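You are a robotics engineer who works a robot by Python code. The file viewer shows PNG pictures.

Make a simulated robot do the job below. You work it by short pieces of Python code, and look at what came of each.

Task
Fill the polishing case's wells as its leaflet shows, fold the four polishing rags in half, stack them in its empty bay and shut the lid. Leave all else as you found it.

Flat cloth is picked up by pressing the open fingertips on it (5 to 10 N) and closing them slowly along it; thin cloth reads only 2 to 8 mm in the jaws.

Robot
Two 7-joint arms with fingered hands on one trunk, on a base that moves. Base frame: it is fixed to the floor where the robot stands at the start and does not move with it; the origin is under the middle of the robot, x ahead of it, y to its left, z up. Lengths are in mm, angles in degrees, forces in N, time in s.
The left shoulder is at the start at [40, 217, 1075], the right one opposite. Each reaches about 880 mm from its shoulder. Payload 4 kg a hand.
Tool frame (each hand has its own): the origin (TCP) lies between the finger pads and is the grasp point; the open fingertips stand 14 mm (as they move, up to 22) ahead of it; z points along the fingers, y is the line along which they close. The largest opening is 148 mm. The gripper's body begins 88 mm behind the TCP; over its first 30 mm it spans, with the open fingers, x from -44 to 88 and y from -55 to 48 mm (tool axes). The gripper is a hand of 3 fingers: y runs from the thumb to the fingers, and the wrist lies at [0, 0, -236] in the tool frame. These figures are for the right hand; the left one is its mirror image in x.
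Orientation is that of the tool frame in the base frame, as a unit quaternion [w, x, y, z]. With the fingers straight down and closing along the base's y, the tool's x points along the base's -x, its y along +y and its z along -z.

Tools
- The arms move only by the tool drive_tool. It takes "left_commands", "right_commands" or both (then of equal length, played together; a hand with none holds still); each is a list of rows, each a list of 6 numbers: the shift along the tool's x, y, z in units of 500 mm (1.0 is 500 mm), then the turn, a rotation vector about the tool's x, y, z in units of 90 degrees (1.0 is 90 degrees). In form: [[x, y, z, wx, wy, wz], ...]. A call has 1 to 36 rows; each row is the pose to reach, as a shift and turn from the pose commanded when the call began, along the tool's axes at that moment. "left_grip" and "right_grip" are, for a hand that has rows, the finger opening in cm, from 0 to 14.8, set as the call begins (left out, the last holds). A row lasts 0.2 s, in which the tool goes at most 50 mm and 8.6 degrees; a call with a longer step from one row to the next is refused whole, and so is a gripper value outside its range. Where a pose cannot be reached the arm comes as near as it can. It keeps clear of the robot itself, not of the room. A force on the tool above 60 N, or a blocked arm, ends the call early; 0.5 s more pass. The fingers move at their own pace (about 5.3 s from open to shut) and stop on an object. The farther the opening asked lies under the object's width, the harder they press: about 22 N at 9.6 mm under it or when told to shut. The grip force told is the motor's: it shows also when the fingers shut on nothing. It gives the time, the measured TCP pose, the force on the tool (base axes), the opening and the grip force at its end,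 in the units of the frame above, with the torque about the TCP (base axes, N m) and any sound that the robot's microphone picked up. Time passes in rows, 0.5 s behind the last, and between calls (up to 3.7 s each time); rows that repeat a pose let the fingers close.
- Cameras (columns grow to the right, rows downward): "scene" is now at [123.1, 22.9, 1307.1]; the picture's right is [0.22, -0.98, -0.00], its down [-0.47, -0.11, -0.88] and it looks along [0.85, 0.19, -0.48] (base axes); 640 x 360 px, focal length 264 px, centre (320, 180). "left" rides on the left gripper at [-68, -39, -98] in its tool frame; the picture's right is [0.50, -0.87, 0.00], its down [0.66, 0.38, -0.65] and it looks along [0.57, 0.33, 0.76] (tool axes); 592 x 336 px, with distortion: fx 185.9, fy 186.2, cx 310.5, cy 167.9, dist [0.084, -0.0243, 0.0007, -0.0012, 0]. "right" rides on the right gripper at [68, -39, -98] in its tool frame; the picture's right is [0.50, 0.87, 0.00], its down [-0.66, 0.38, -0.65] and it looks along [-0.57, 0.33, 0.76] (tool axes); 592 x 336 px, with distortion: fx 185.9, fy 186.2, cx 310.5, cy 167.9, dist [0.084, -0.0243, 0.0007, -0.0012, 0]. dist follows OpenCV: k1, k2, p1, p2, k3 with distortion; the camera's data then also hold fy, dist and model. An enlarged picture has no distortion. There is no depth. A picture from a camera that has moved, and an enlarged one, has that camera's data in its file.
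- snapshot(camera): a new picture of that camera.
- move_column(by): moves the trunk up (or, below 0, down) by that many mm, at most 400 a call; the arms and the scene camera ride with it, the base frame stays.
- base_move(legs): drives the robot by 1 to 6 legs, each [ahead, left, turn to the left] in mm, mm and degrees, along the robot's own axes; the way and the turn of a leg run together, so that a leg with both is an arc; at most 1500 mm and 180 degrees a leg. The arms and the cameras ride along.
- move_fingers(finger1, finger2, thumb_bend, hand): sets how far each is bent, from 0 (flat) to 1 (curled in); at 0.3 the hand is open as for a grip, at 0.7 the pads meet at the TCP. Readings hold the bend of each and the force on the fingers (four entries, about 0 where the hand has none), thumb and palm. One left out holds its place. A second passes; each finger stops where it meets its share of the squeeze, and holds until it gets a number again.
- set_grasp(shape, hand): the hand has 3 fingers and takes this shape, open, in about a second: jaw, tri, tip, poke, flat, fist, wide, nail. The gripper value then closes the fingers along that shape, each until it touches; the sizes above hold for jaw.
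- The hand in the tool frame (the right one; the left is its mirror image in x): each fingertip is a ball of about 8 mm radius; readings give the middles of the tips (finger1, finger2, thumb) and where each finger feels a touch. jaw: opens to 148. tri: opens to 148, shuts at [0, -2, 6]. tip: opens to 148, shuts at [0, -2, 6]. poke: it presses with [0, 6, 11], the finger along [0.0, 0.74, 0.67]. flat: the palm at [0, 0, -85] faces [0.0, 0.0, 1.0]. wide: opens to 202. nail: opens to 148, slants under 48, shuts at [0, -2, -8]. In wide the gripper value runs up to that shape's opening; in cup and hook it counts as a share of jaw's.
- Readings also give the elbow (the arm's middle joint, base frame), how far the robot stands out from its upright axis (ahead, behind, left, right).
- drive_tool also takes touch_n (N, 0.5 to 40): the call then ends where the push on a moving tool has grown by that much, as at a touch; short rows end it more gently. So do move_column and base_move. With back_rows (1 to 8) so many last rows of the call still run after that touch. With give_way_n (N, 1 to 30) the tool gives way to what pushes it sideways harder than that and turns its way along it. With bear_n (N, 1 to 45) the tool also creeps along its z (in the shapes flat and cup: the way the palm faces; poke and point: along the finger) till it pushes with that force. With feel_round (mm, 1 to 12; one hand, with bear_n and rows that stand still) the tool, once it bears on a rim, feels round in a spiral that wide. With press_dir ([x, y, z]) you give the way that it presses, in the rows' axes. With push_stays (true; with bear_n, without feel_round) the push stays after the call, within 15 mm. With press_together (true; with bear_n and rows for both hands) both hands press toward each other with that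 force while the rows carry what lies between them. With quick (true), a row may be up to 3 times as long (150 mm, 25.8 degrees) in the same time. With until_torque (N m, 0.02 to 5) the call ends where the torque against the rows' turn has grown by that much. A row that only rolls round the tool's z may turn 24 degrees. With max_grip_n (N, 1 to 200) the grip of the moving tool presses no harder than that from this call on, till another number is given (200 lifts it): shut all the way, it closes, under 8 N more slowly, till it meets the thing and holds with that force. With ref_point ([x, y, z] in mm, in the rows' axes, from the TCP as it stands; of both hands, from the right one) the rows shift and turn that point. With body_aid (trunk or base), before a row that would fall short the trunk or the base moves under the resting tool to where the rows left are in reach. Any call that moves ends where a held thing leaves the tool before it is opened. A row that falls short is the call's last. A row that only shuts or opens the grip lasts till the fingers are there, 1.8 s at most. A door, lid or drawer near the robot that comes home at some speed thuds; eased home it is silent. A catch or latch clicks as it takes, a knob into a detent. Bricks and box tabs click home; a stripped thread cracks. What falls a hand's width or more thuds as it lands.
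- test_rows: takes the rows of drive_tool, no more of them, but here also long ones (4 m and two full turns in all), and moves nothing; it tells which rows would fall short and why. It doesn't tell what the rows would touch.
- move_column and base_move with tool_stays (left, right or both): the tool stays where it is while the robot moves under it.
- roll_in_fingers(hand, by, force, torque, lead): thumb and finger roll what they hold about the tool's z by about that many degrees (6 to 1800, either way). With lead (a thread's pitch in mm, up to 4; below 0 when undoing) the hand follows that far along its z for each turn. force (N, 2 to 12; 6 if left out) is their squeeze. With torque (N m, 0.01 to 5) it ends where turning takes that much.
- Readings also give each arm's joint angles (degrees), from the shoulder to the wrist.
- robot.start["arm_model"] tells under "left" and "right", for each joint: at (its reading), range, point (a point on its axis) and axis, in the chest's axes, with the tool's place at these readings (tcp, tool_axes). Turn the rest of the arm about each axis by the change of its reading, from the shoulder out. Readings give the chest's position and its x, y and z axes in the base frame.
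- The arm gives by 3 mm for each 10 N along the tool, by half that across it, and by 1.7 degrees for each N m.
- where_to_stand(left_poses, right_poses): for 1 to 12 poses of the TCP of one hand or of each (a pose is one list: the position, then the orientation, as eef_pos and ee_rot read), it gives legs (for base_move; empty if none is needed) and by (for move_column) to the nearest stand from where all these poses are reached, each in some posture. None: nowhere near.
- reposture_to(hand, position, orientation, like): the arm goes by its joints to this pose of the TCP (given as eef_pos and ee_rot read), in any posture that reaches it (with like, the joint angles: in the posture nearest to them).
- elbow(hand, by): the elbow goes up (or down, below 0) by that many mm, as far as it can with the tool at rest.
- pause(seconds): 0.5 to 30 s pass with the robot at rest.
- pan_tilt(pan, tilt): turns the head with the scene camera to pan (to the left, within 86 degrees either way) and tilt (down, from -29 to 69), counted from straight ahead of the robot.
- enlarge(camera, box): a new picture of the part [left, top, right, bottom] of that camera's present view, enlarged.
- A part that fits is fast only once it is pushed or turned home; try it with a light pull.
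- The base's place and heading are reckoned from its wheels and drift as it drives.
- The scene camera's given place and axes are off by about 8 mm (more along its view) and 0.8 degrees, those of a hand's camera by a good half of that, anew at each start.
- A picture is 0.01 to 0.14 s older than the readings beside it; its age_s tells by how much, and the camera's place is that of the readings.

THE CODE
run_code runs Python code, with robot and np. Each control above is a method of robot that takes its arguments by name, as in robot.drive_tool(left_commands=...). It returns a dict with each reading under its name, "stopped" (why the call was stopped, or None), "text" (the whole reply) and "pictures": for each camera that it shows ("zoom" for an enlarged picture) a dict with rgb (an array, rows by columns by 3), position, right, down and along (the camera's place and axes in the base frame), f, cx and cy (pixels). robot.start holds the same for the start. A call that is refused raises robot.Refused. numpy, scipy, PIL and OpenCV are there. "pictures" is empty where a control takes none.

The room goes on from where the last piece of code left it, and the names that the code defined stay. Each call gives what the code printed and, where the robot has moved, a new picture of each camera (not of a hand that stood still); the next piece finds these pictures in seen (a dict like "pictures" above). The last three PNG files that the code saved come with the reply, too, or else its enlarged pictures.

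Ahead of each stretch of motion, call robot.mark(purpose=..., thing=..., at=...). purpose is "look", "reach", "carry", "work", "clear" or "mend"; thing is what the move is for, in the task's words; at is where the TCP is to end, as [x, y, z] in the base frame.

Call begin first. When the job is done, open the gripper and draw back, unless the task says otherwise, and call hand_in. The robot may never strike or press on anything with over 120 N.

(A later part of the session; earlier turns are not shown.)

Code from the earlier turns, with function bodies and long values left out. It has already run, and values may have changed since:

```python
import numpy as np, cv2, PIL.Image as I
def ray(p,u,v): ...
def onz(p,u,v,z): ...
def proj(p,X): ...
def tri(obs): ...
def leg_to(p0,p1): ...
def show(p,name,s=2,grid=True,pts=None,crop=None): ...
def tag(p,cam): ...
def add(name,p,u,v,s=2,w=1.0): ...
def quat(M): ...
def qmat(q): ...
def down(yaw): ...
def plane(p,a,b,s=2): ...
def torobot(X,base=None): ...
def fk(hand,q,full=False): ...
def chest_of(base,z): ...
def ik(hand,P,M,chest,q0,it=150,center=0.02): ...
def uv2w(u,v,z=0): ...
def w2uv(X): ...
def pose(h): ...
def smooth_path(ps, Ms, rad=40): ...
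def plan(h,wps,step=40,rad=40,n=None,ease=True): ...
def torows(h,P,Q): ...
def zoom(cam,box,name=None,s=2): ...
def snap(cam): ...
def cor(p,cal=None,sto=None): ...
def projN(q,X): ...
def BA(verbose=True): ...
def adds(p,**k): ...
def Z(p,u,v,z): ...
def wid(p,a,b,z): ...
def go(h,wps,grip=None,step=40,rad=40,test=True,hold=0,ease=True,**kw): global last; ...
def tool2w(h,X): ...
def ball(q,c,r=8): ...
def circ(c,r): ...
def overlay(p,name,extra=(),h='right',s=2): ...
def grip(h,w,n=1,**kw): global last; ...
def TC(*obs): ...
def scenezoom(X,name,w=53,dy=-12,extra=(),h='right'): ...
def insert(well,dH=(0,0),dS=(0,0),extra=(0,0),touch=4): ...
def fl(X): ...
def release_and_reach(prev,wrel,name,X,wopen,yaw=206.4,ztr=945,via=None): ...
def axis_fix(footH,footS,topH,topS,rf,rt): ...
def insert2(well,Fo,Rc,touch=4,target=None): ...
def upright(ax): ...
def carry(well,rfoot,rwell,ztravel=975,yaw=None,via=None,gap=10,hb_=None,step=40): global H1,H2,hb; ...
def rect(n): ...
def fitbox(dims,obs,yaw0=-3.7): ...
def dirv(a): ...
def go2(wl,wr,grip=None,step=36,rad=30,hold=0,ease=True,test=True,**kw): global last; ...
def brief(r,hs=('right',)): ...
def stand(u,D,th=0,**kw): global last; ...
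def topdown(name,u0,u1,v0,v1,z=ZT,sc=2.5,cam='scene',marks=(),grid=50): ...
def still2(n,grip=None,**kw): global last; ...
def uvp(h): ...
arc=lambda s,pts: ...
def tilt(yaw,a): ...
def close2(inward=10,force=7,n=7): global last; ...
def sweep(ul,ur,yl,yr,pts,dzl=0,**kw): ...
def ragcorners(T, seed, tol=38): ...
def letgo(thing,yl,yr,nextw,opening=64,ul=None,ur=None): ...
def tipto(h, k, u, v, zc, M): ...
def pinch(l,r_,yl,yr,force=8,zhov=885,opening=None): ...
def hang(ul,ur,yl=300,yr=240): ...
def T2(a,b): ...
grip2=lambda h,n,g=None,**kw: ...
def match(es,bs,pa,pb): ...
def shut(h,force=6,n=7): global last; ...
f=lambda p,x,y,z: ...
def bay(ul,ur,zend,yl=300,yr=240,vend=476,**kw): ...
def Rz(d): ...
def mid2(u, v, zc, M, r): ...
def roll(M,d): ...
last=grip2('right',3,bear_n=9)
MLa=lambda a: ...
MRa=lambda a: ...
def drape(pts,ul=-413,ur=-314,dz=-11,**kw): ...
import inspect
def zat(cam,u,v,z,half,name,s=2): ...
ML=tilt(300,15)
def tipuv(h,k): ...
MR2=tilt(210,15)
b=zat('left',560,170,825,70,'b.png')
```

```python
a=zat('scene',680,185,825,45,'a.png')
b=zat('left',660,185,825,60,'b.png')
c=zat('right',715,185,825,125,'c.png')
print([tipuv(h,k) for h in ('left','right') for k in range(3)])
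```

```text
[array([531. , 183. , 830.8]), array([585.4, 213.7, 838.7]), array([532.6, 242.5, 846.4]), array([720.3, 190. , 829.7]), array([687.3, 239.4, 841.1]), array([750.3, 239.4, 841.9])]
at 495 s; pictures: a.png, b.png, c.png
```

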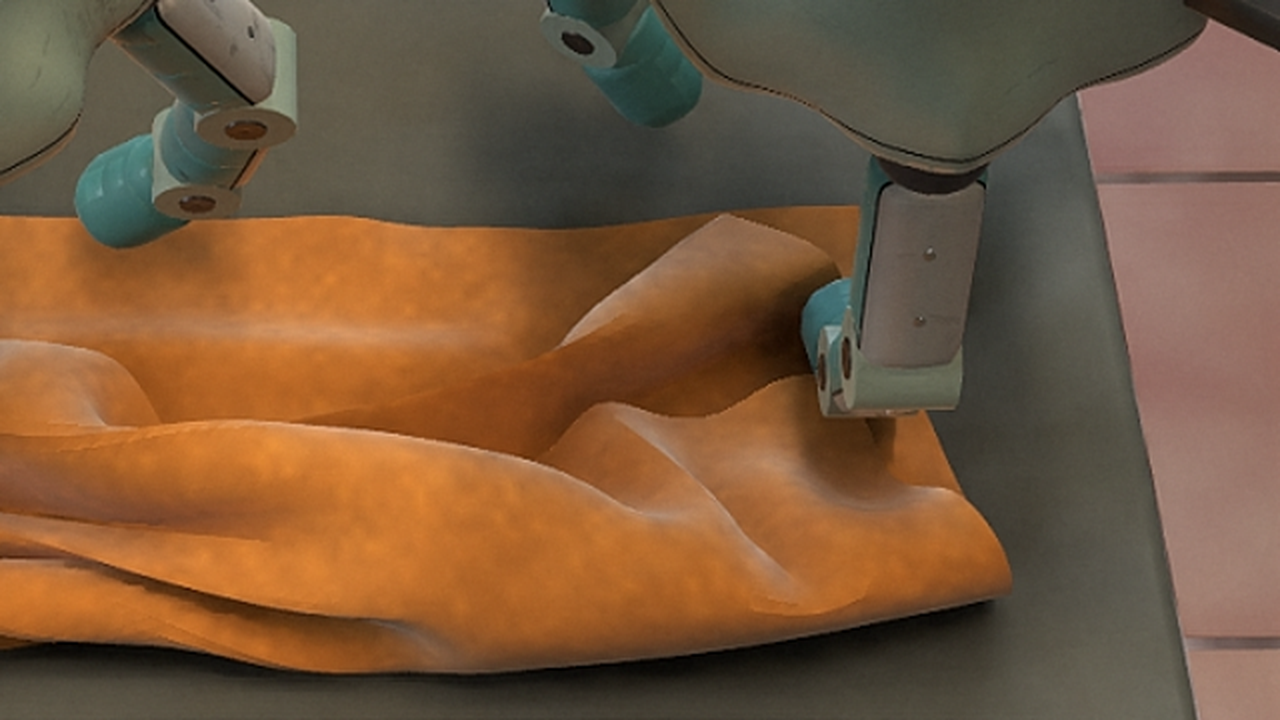

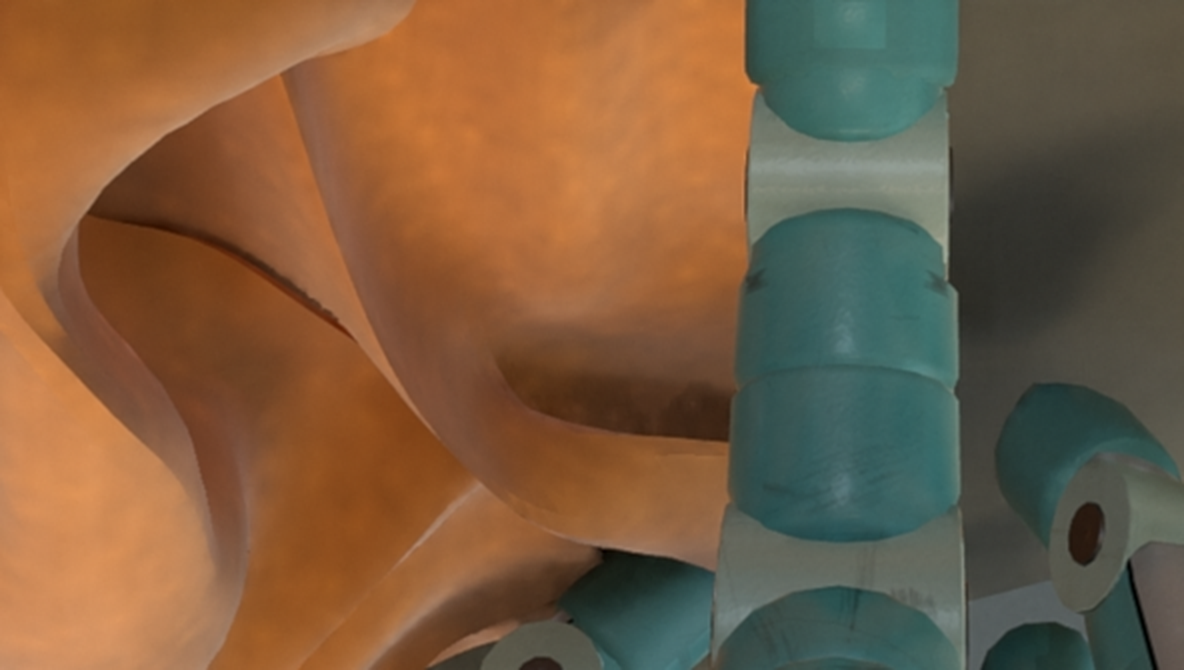

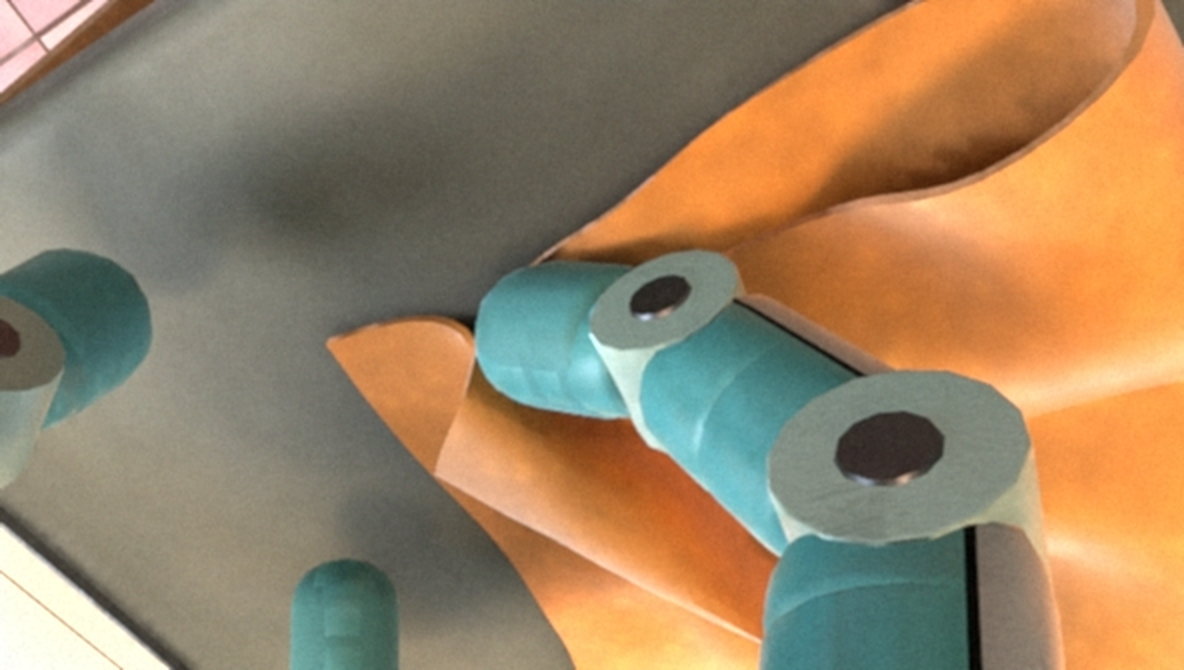

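```python
robot.mark(purpose='mend',thing='orange polishing rag',at=list(map(float,tipto('right',0,714,98,828.3,MR2)[0])))
go('right',[tipto('right',0,720,184,828.3,MR2),tipto('right',0,714,98,828.3,MR2),tipto('right',0,712,96,858,MR2)],step=9,rad=3,ease=False)
print([tipuv(h,k) for h in ('left','right') for k in range(3)])
td=topdown('td.png',430,790,-20,300,z=822,sc=3)
```

```text
t 498.6 stopped: None ['stops so far: 1, the hardest at 62 N']
  right uv [710.7 126.  870.8] F [-0.2, -0.4, -1.2] w 54.7 gf 0.0 ff [0.0, 0.1, 0.1, 0.1, 0.0, 0.0] 
    tips [[31.3, 18.5, 6.1], [-31.2, 18.4, 6.7], [0.2, -36.2, 6.2]] q [79.0, 31.0, -89.0, 123.0, -152.0, 111.0, 116.0] chest z 1166.6
[array([532.4, 182.7, 829.4]), array([585.1, 213.8, 838.4]), array([532.3, 242.5, 846.2]), array([710.2,  92.4, 855.5]), array([679.2, 144.9, 869.1]), array([742.1, 144.9, 869.2])]
at 499 s; pictures: scene, right, td.png
```

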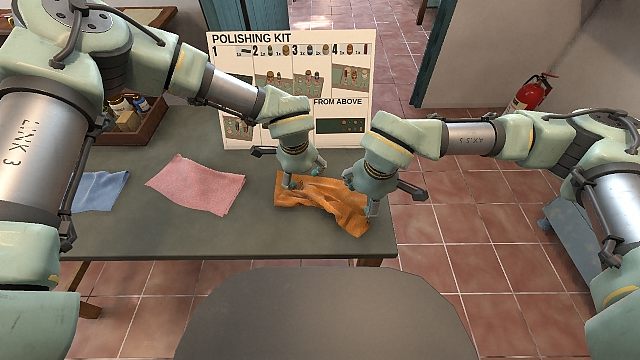

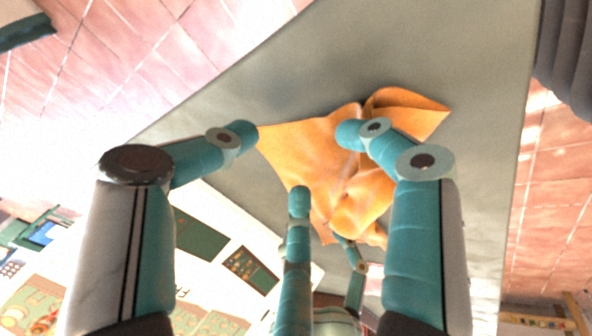

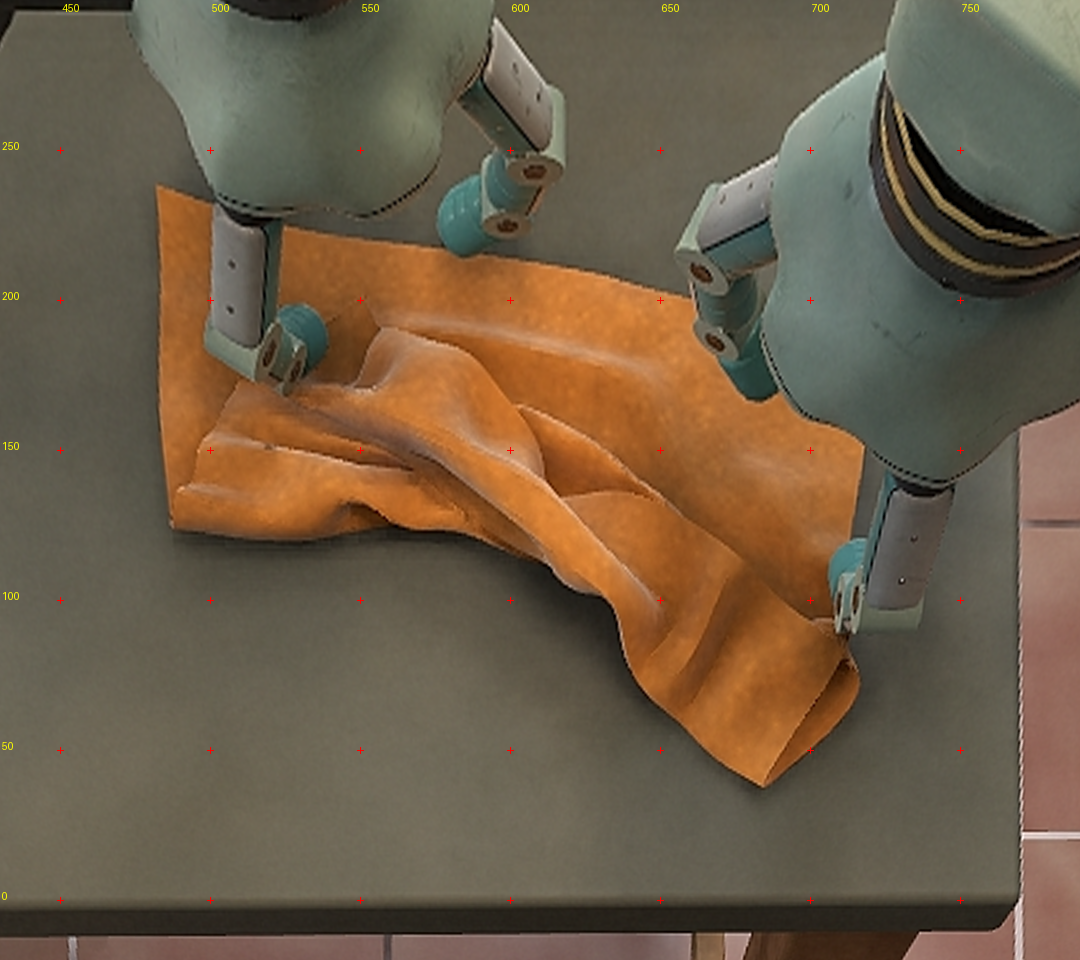

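```python
robot.mark(purpose='work',thing='orange polishing rag',at=list(map(float,tipto('right',0,704,176,829.8,MR2)[0])))
go('right',[tipto('right',0,692,83,850,MR2),tipto('right',0,689,81,829.8,MR2)],step=14,rad=8)
go2([tipto('left',0,522,192,830.3,ML),tipto('left',0,506,204,830.3,ML)],[tipto('right',0,700,108,829.8,MR2),tipto('right',0,702,140,829.8,MR2)],step=7,rad=15,ease=False)
print([tipuv(h,k) for h in ('left','right') for k in range(3)])
td=topdown('td.png',430,790,-20,300,z=822,sc=3)
```

```text
t 500.2 stopped: None ['stops so far: 1, the hardest at 62 N']
  right uv [689.6 114.5 846.4] F [0.6, -1.7, 2.6] w 54.4 gf 0.1 ff [0.1, 0.0, 0.0, 0.0, 0.0, 0.0] 
    tips [[31.6, 16.8, 5.8], [-31.2, 18.4, 6.7], [0.2, -36.2, 6.2]] q [79.0, 27.0, -96.0, 122.0, -153.0, 107.0, 123.0] chest z 1166.2
t 503.6 stopped: None ['stops so far: 1, the hardest at 62 N']
  left uv [524.  232.5 844.1] F [0.5, -0.8, 1.1] w 56.2 gf 0.0 ff [0.0, 0.0, 0.1, 0.1, 0.0, 0.1] 
    tips [[-29.9, 17.4, 6.2], [30.5, 16.6, 6.1], [-0.4, -35.6, 6.0]] q [102.0, 17.0, -127.0, 97.0, -116.0, 62.0, 97.0] chest z 1165.9
  right uv [700.5 174.2 843.4] F [1.0, -0.3, 2.8] w 54.2 gf 0.1 ff [0.0, 0.1, 0.0, 0.1, 0.0, 0.0] 
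    tips [[30.5, 15.6, 4.6], [-31.2, 18.4, 6.7], [0.2, -36.2, 6.2]] q [79.0, 28.0, -93.0, 111.0, -148.0, 101.0, 113.0] chest z 1165.9
[array([506.8, 205.1, 830.3]), array([558.8, 234.9, 838.4]), array([505.9, 263.6, 846.2]), array([702.3, 142.4, 830.2]), array([669. , 193.2, 841.4]), array([732. , 193.2, 842.1])]
at 504 s; pictures: scene, right, left, td.png
```

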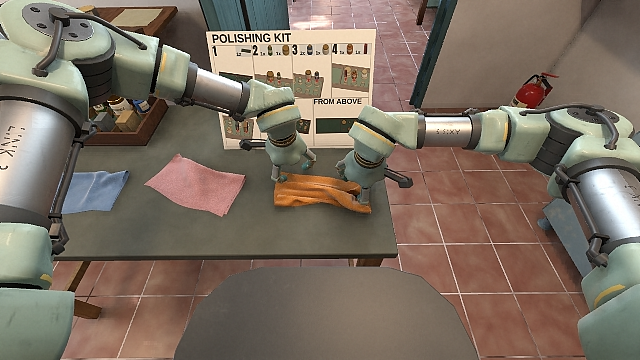

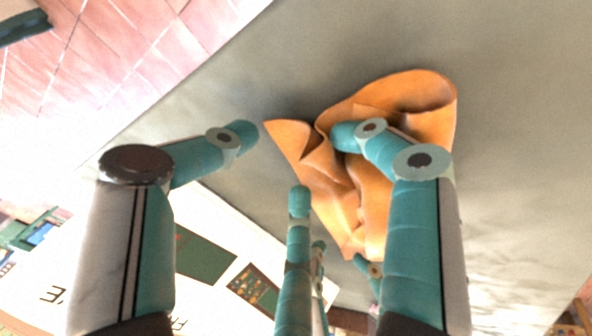

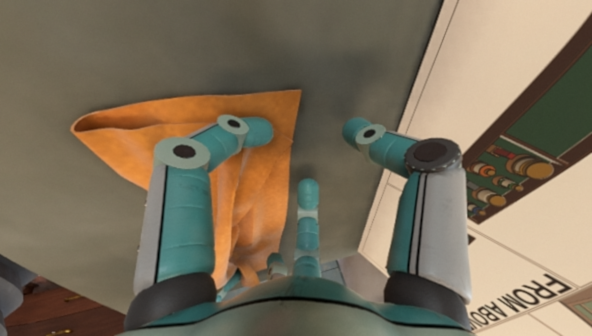

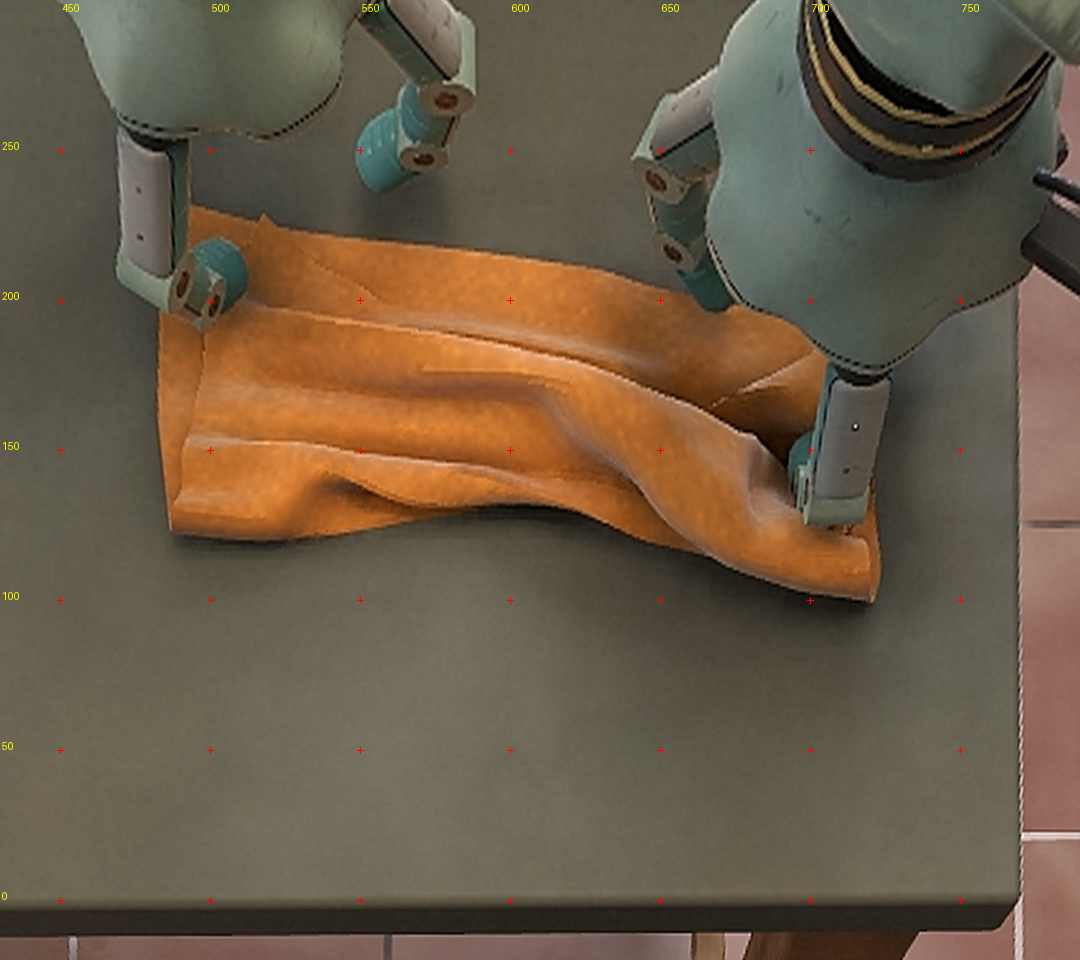

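```python
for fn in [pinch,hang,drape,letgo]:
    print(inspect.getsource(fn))
a=zat('scene',680,150,825,45,'a.png')
b=zat('left',505,200,825,110,'b.png')
c=zat('right',705,145,825,110,'c.png')
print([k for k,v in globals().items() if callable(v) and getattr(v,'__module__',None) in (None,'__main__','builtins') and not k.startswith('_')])
```

```text
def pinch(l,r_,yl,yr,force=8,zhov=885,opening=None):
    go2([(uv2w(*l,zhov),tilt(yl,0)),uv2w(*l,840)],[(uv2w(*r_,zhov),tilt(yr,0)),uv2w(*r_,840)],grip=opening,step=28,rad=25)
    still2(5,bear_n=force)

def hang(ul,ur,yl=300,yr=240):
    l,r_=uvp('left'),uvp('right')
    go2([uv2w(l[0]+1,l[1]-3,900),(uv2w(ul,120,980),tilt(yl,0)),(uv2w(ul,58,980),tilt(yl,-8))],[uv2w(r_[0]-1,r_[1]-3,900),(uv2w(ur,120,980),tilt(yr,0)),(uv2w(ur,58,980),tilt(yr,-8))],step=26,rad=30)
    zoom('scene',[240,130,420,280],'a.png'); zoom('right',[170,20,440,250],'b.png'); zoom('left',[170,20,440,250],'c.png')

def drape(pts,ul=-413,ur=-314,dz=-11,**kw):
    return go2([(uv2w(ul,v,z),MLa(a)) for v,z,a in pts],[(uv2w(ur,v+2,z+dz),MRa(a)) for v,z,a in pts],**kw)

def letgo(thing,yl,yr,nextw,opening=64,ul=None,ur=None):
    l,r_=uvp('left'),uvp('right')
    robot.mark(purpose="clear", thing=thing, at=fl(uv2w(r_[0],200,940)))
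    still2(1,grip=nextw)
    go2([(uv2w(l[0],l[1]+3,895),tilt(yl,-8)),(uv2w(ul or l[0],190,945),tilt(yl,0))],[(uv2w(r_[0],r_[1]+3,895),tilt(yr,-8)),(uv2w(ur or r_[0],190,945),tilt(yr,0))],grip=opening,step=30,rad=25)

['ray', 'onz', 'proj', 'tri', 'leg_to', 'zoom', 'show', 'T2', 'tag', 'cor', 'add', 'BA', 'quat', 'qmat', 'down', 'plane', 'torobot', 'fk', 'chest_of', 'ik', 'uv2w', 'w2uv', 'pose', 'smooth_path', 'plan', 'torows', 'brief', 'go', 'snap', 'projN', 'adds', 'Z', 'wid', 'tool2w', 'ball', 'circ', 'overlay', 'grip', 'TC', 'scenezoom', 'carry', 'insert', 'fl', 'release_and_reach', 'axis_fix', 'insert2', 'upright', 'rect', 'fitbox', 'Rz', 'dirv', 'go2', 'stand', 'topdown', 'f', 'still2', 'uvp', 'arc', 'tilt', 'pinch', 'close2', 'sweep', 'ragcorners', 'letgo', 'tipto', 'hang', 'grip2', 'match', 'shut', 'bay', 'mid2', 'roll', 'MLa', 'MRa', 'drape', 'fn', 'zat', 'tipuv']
at 504 s; pictures: a.png, b.png, c.png
```

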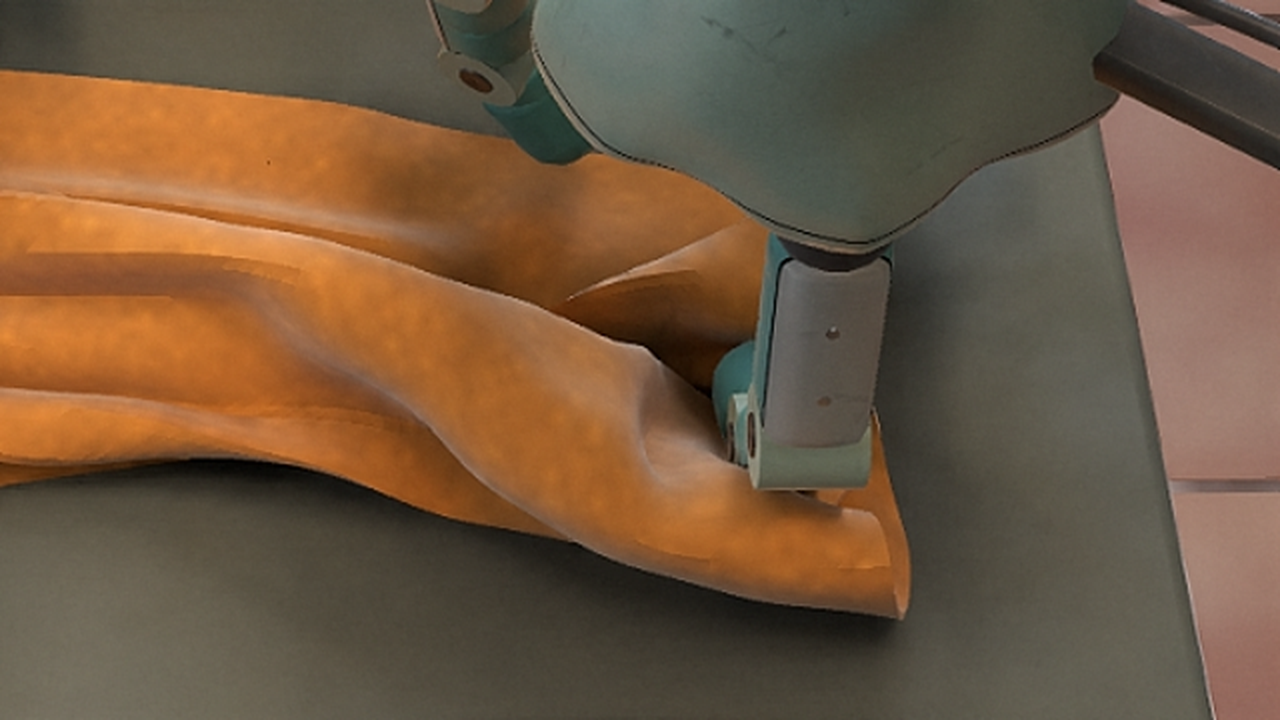

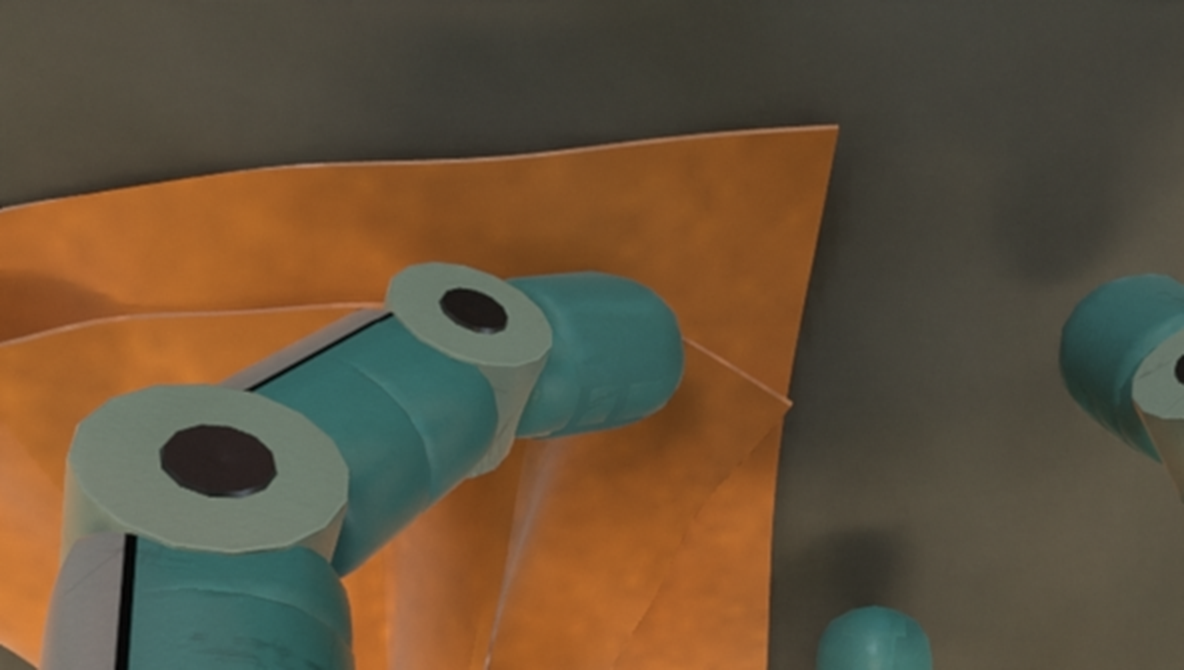

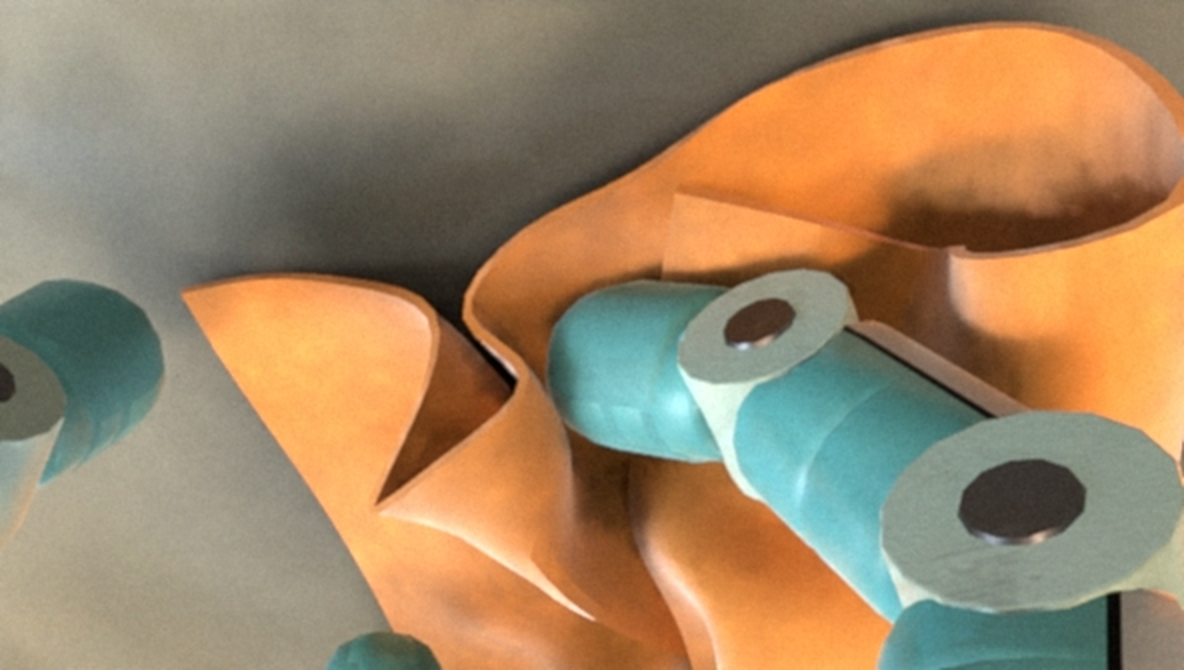

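```python
for x,y,z in [(678,193,824),(665,275,823),(630,470,823),(950,248,828),(185,292,820),(1100,40,826),(380,508,845),(470,300,830)]: print((x,y),f(c,x,y,z))
print('left corner',f(b,790,403,823),f(b,836,126,820),f(b,690,342,823),f(b,380,303,824),f(b,620,660,823))
q=cor(c); p,M=pose('right'); X=p+M@np.array(last['right_fingertips'][0]); print(proj(q,X),proj(q,X-[0,0,8]))
q=cor(b); p,M=pose('left'); X=p+M@np.array(last['left_fingertips'][0]); print(proj(q,X),proj(q,X-[0,0,8]), b['rgb'].shape)
```

```text
(678, 193) [716.5 131.4 824. ]
(665, 275) [707.7 136.4 823. ]
(630, 470) [682.4 151.2 823. ]
(950, 248) [703.2 109.5 828. ]
(185, 292) [726.8 194.3 820. ]
(1100, 40) [716.5  95.5 826. ]
(380, 508) [703.9 170.  845. ]
(470, 300) [716.6 154.5 830. ]
left corner [520.9 226.2 823. ] [485.2 234.6 820. ] [509.6 213.8 823. ] [499.1 179.4 824. ] [564.6 195.7 823. ]
[313.2 184.2] [316.9 162.8]
[310.8 179.9] [308.7 164.2] (335, 592, 3)
at 504 s; pictures: none, as the robot has not moved
```

```python
robot.mark(purpose='reach',thing='orange polishing rag',at=fl(uv2w(685,128,900)))
l,r_=uvp('left'),uvp('right')
go2([(uv2w(l[0],l[1],872),ML),(uv2w(530,190,905),tilt(270,0))],[(uv2w(r_[0],r_[1],872),MR2),(uv2w(690,135,905),tilt(170,0))],grip=40,step=22,rad=15)
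td=topdown('td.png',430,790,-20,300,z=826,sc=3)
b=zat('left',530,190,825,130,'b.png')
c=zat('right',685,135,825,130,'c.png')
```

```text
t 506.0 stopped: None ['stops so far: 1, the hardest at 62 N']
  left uv [530.  189.7 904.4] F [-0.3, 0.0, 0.1] w 39.8 gf 0.1 ff [0.0, 0.0, 0.0, 0.0, 0.0, 0.0] 
    tips [[-23.7, 14.3, 5.5], [24.2, 13.8, 5.4], [-0.5, -28.4, 6.1]] q [109.0, 17.0, -124.0, 94.0, -93.0, 73.0, 48.0] chest z 1165.9
  right uv [689.4 134.7 904.2] F [-0.5, 1.0, -0.7] w 39.8 gf 0.1 ff [0.0, 0.0, 0.0, 0.1, 0.1, 0.1] 
    tips [[24.4, 13.9, 5.9], [-24.1, 14.4, 6.7], [-0.5, -27.9, 6.3]] q [80.0, 26.0, -81.0, 108.0, -138.0, 120.0, 140.0] chest z 1165.9
at 506 s; pictures: scene, right, left, td.png, b.png, c.png
```

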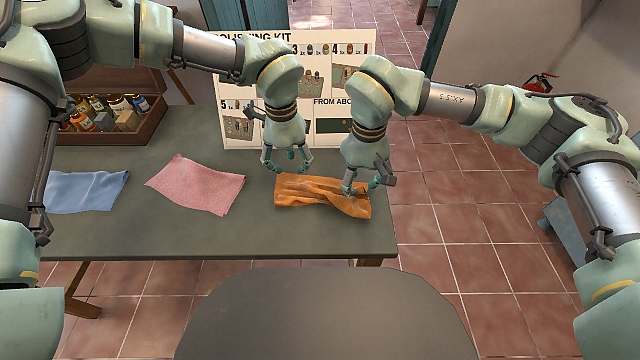

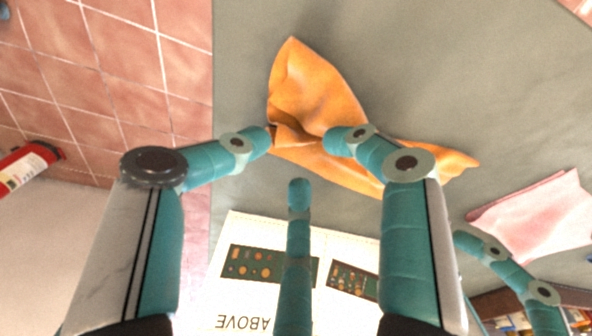

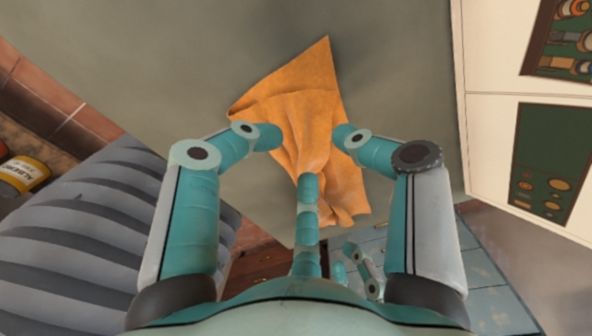

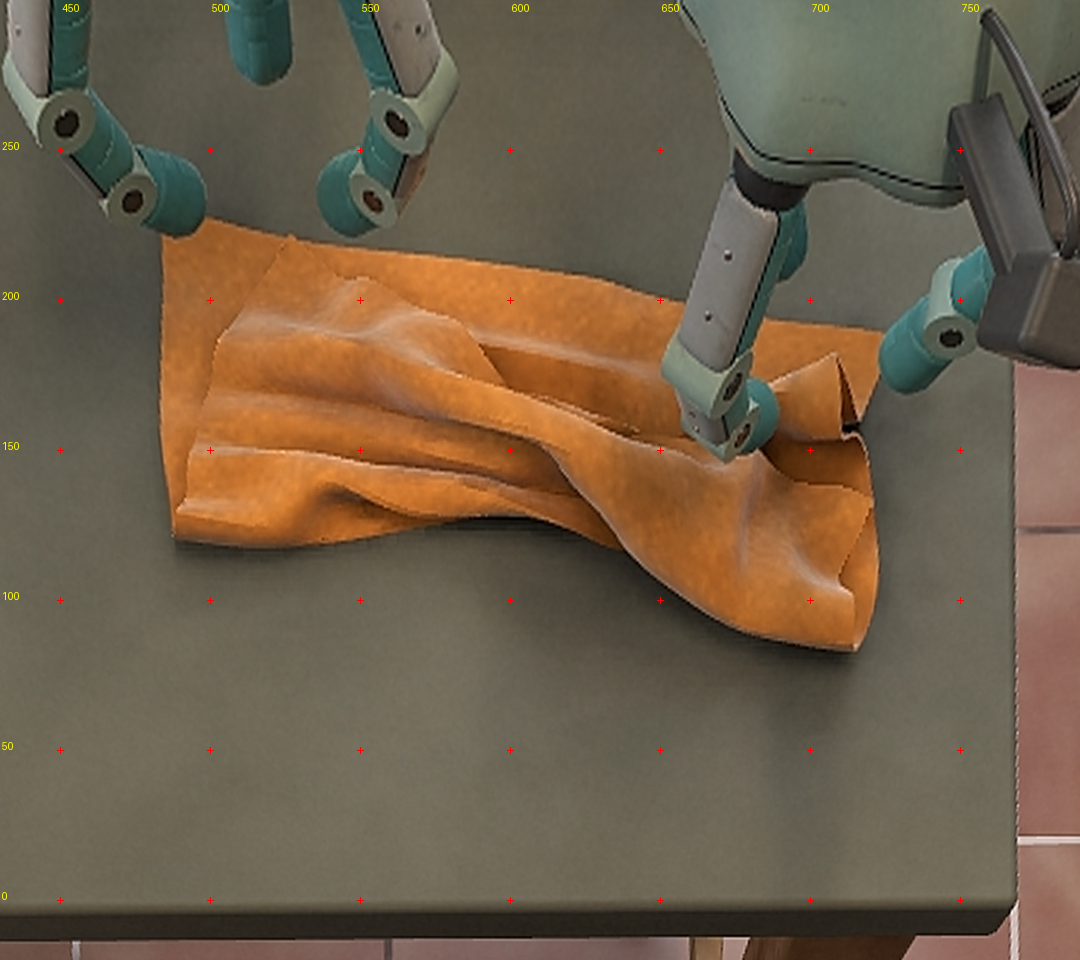

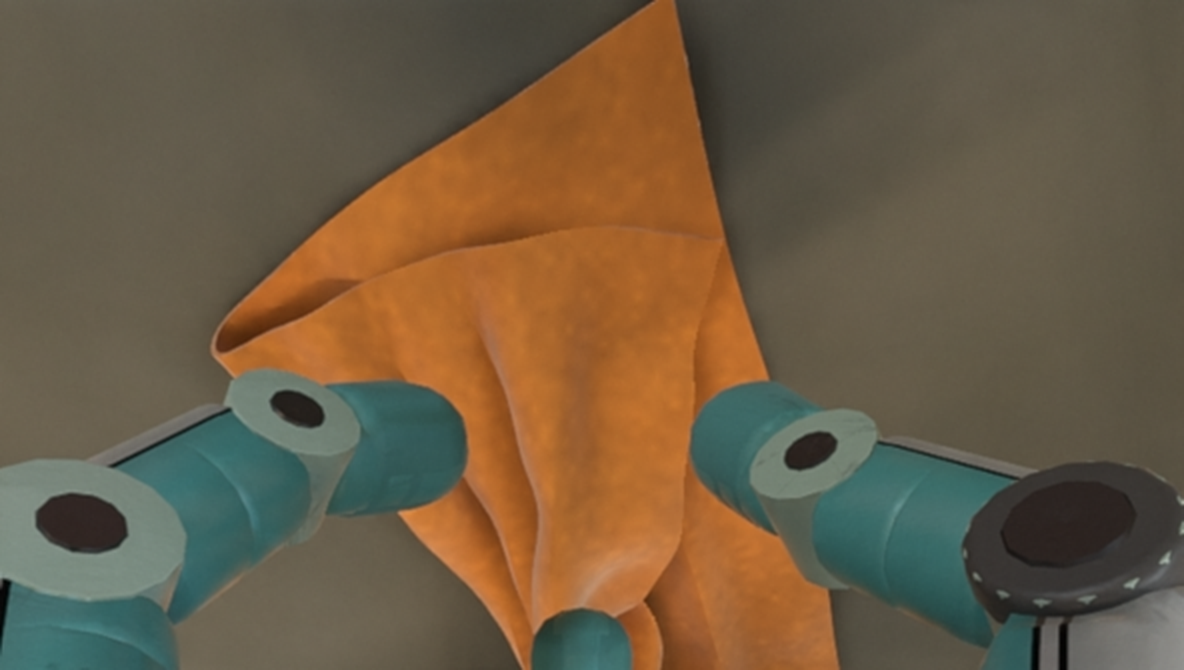

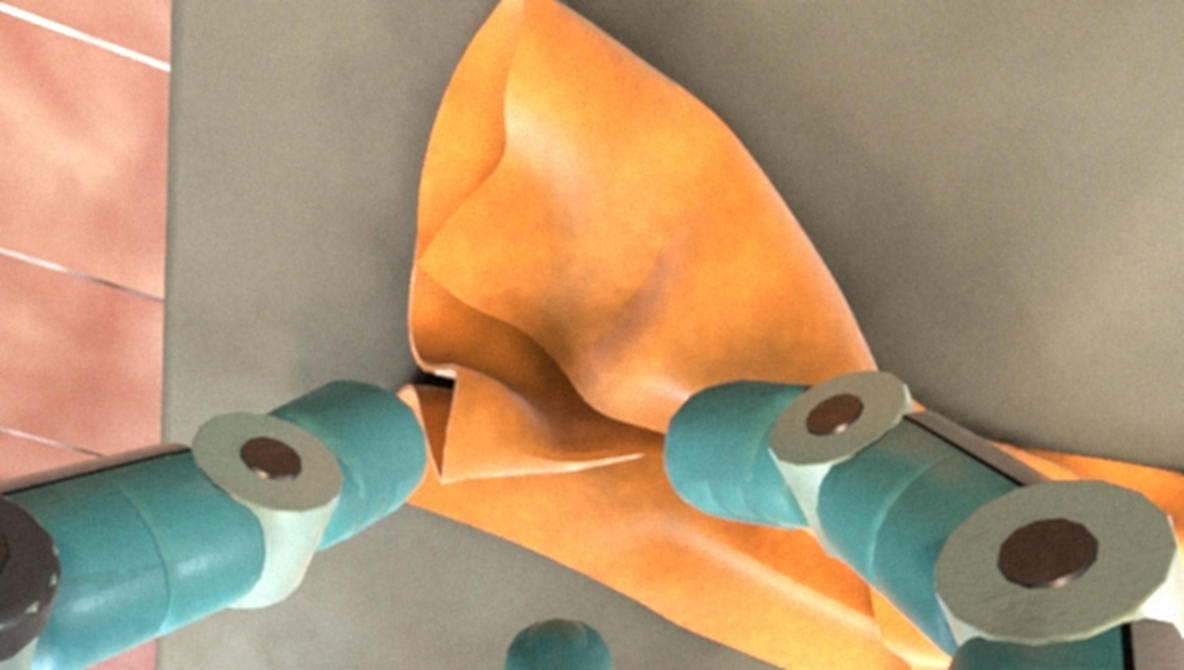

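```python
def TD(td,x,y,pic,px,py,z=826):
    u=td['u0']+x/td['sc']; v=td['v1']-y/td['sc']
    o1=np.array(td['pic']['position']); d1=uv2w(u,v,z)-o1
    A=Z(pic,px,py,800); B=Z(pic,px,py,860); d2=B-A
    t=np.linalg.lstsq(np.c_[d1,-d2],A-o1,rcond=None)[0]
    P1=o1+t[0]*d1; P2=A+t[1]*d2
    return np.round(w2uv((P1+P2)/2),1),round(float(np.linalg.norm(P1-P2)),1)
print('R corner',TD(td,871,500,c,422,265))
print('R crease end',TD(td,856,650,c,520,0))
print('R side kink',TD(td,839,585,c,503,160))
print('ruck',TD(td,760,450,c,590,405))
print('base ruck',TD(td,835,354,c,443,481))
print('L corner',TD(td,290,236,b,722,240))
print('L crease',TD(td,176,541,b,213,350))
print('L edge',TD(td,462,322,b,650,598))
for x,y in [(422,265),(470,303),(520,330),(560,370),(590,405),(660,432),(503,160),(720,120),(870,365)]: print((x,y),f(c,x,y,824),f(c,x,y,836))
for x,y in [(722,240),(620,227),(470,250),(360,280),(697,330),(690,420),(682,540),(650,598)]: print((x,y),f(b,x,y,824))
print(uvp('left'),uvp('right'),last['t'])
```

```text
R corner (array([720.6, 134. , 824.9]), 0.0)
R crease end (array([715.1,  84.5, 824.3]), 1.2)
R side kink (array([711.3, 112.4, 814.3]), 1.3)
ruck (array([681.4, 144.3, 836.9]), 3.0)
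base ruck (array([705.3, 170.4, 842.6]), 0.9)
L corner (array([526.9, 222.4, 825. ]), 0.9)
L crease (array([490.9, 117.3, 830.4]), 2.7)
L edge (array([585.3, 174.3, 850.7]), 0.8)
(422, 265) [720.6 134.4 824. ] [719.7 129.2 836. ]
(470, 303) [709.6 138.9 824. ] [709.5 133.3 836. ]
(520, 330) [698.3 141.1 824. ] [699.  135.4 836. ]
(560, 370) [687.5 147.  824. ] [688.9 140.9 836. ]
(590, 405) [678.6 152.9 824. ] [680.6 146.4 836. ]
(660, 432) [661.1 154.  824. ] [664.4 147.4 836. ]
(503, 160) [710.6 109.9 824. ] [710.4 106.3 836. ]
(720, 120) [675.5  90.  824. ] [677.8  87.8 836. ]
(870, 365) [624.7 122.9 824. ] [630.5 118.5 836. ]
(722, 240) [527.7 222.6 824. ]
(620, 227) [515.  205.6 824. ]
(470, 250) [503.7 176.4 824. ]
(360, 280) [497.2 152.5 824. ]
(697, 330) [542.7 209.8 824. ]
(690, 420) [562.1 198.8 824. ]
(682, 540) [593.2 181.5 824. ]
(650, 598) [607.  164.9 824. ]
[530.  189.7 904.4] [689.4 134.7 904.2] 506.0
at 506 s; pictures: none, as the robot has not moved
```

```python
print(Rz(90).round(2))
MLp=Rz(-24)@tilt(270,25); MRp=Rz(-10)@tilt(270,25)
robot.mark(purpose='reach',thing='orange polishing rag',at=fl(mid2(678,125.5,830,MRp,30)[0]))
go2([mid2(547.5,185.5,872,MLp,30),mid2(547.5,185.5,833,MLp,30)],[mid2(682,126,878,MRp,30),mid2(678.5,125.5,868,MRp,30),mid2(678.5,125.5,833,MRp,30)],grip=44,step=22,rad=8)
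still2(4,bear_n=7)
print([tipuv(h,k) for h in ('left','right') for k in range(3)])
td=topdown('td.png',430,790,-20,300,z=826,sc=3)
b=zat('left',548,185,825,130,'b.png')
c=zat('right',678,128,825,130,'c.png')
```

```text
[[ 0. -1.  0.]
 [ 1.  0.  0.]
 [ 0.  0.  1.]]
t 509.7 stopped: None ['stops so far: 1, the hardest at 62 N']
  left uv [551.1 195.3 845.1] F [0.0, 0.5, -0.2] w 43.7 gf 0.1 ff [0.0, 0.0, 0.0, 0.0, 0.0, 0.0] 
    tips [[-26.3, 14.5, 6.4], [25.9, 15.2, 5.3], [0.0, -29.0, 5.9]] q [103.0, 20.0, -130.0, 113.0, -138.0, 55.0, 71.0] chest z 1165.6
  right uv [680.4 136.1 844.6] F [-0.6, -1.1, -0.6] w 43.8 gf 0.0 ff [0.0, 0.0, 0.1, 0.1, 0.1, 0.0] 
    tips [[26.3, 15.1, 6.2], [-26.4, 14.5, 6.6], [-0.4, -29.8, 5.3]] q [90.0, 20.0, -112.0, 122.0, -157.0, 100.0, 89.0] chest z 1165.6
t 511.2 stopped: None ['stops so far: 1, the hardest at 62 N']
  left uv [552.2 197.2 841.3] F [-2.0, -2.2, 7.4] w 43.7 gf 0.1 ff [0.0, 0.1, 0.2, 0.0, 0.0, 0.0] 
    tips [[-26.2, 13.8, 5.1], [26.2, 14.0, 6.6], [0.0, -29.0, 5.9]] q [102.0, 20.0, -129.0, 112.0, -138.0, 54.0, 71.0] chest z 1165.7
  right uv [680.2 137.1 841.7] F [-0.9, -3.9, 5.7] w 44.6 gf 0.1 ff [0.0, 0.0, 0.0, 0.0, 0.0, 0.0] 
    tips [[26.0, 13.8, 5.4], [-25.9, 15.4, 4.6], [-0.4, -29.8, 5.3]] q [89.0, 20.0, -112.0, 122.0, -157.0, 100.0, 88.0] chest z 1165.7
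[array([524.1, 198.5, 830.9]), array([572. , 177.4, 829.3]), array([564. , 223.4, 848.3]), array([704. , 122.5, 830.9]), array([652.6, 129.8, 831.1]), array([685. , 165.9, 849.5])]
at 511 s; pictures: scene, right, left, td.png, b.png, c.png
```

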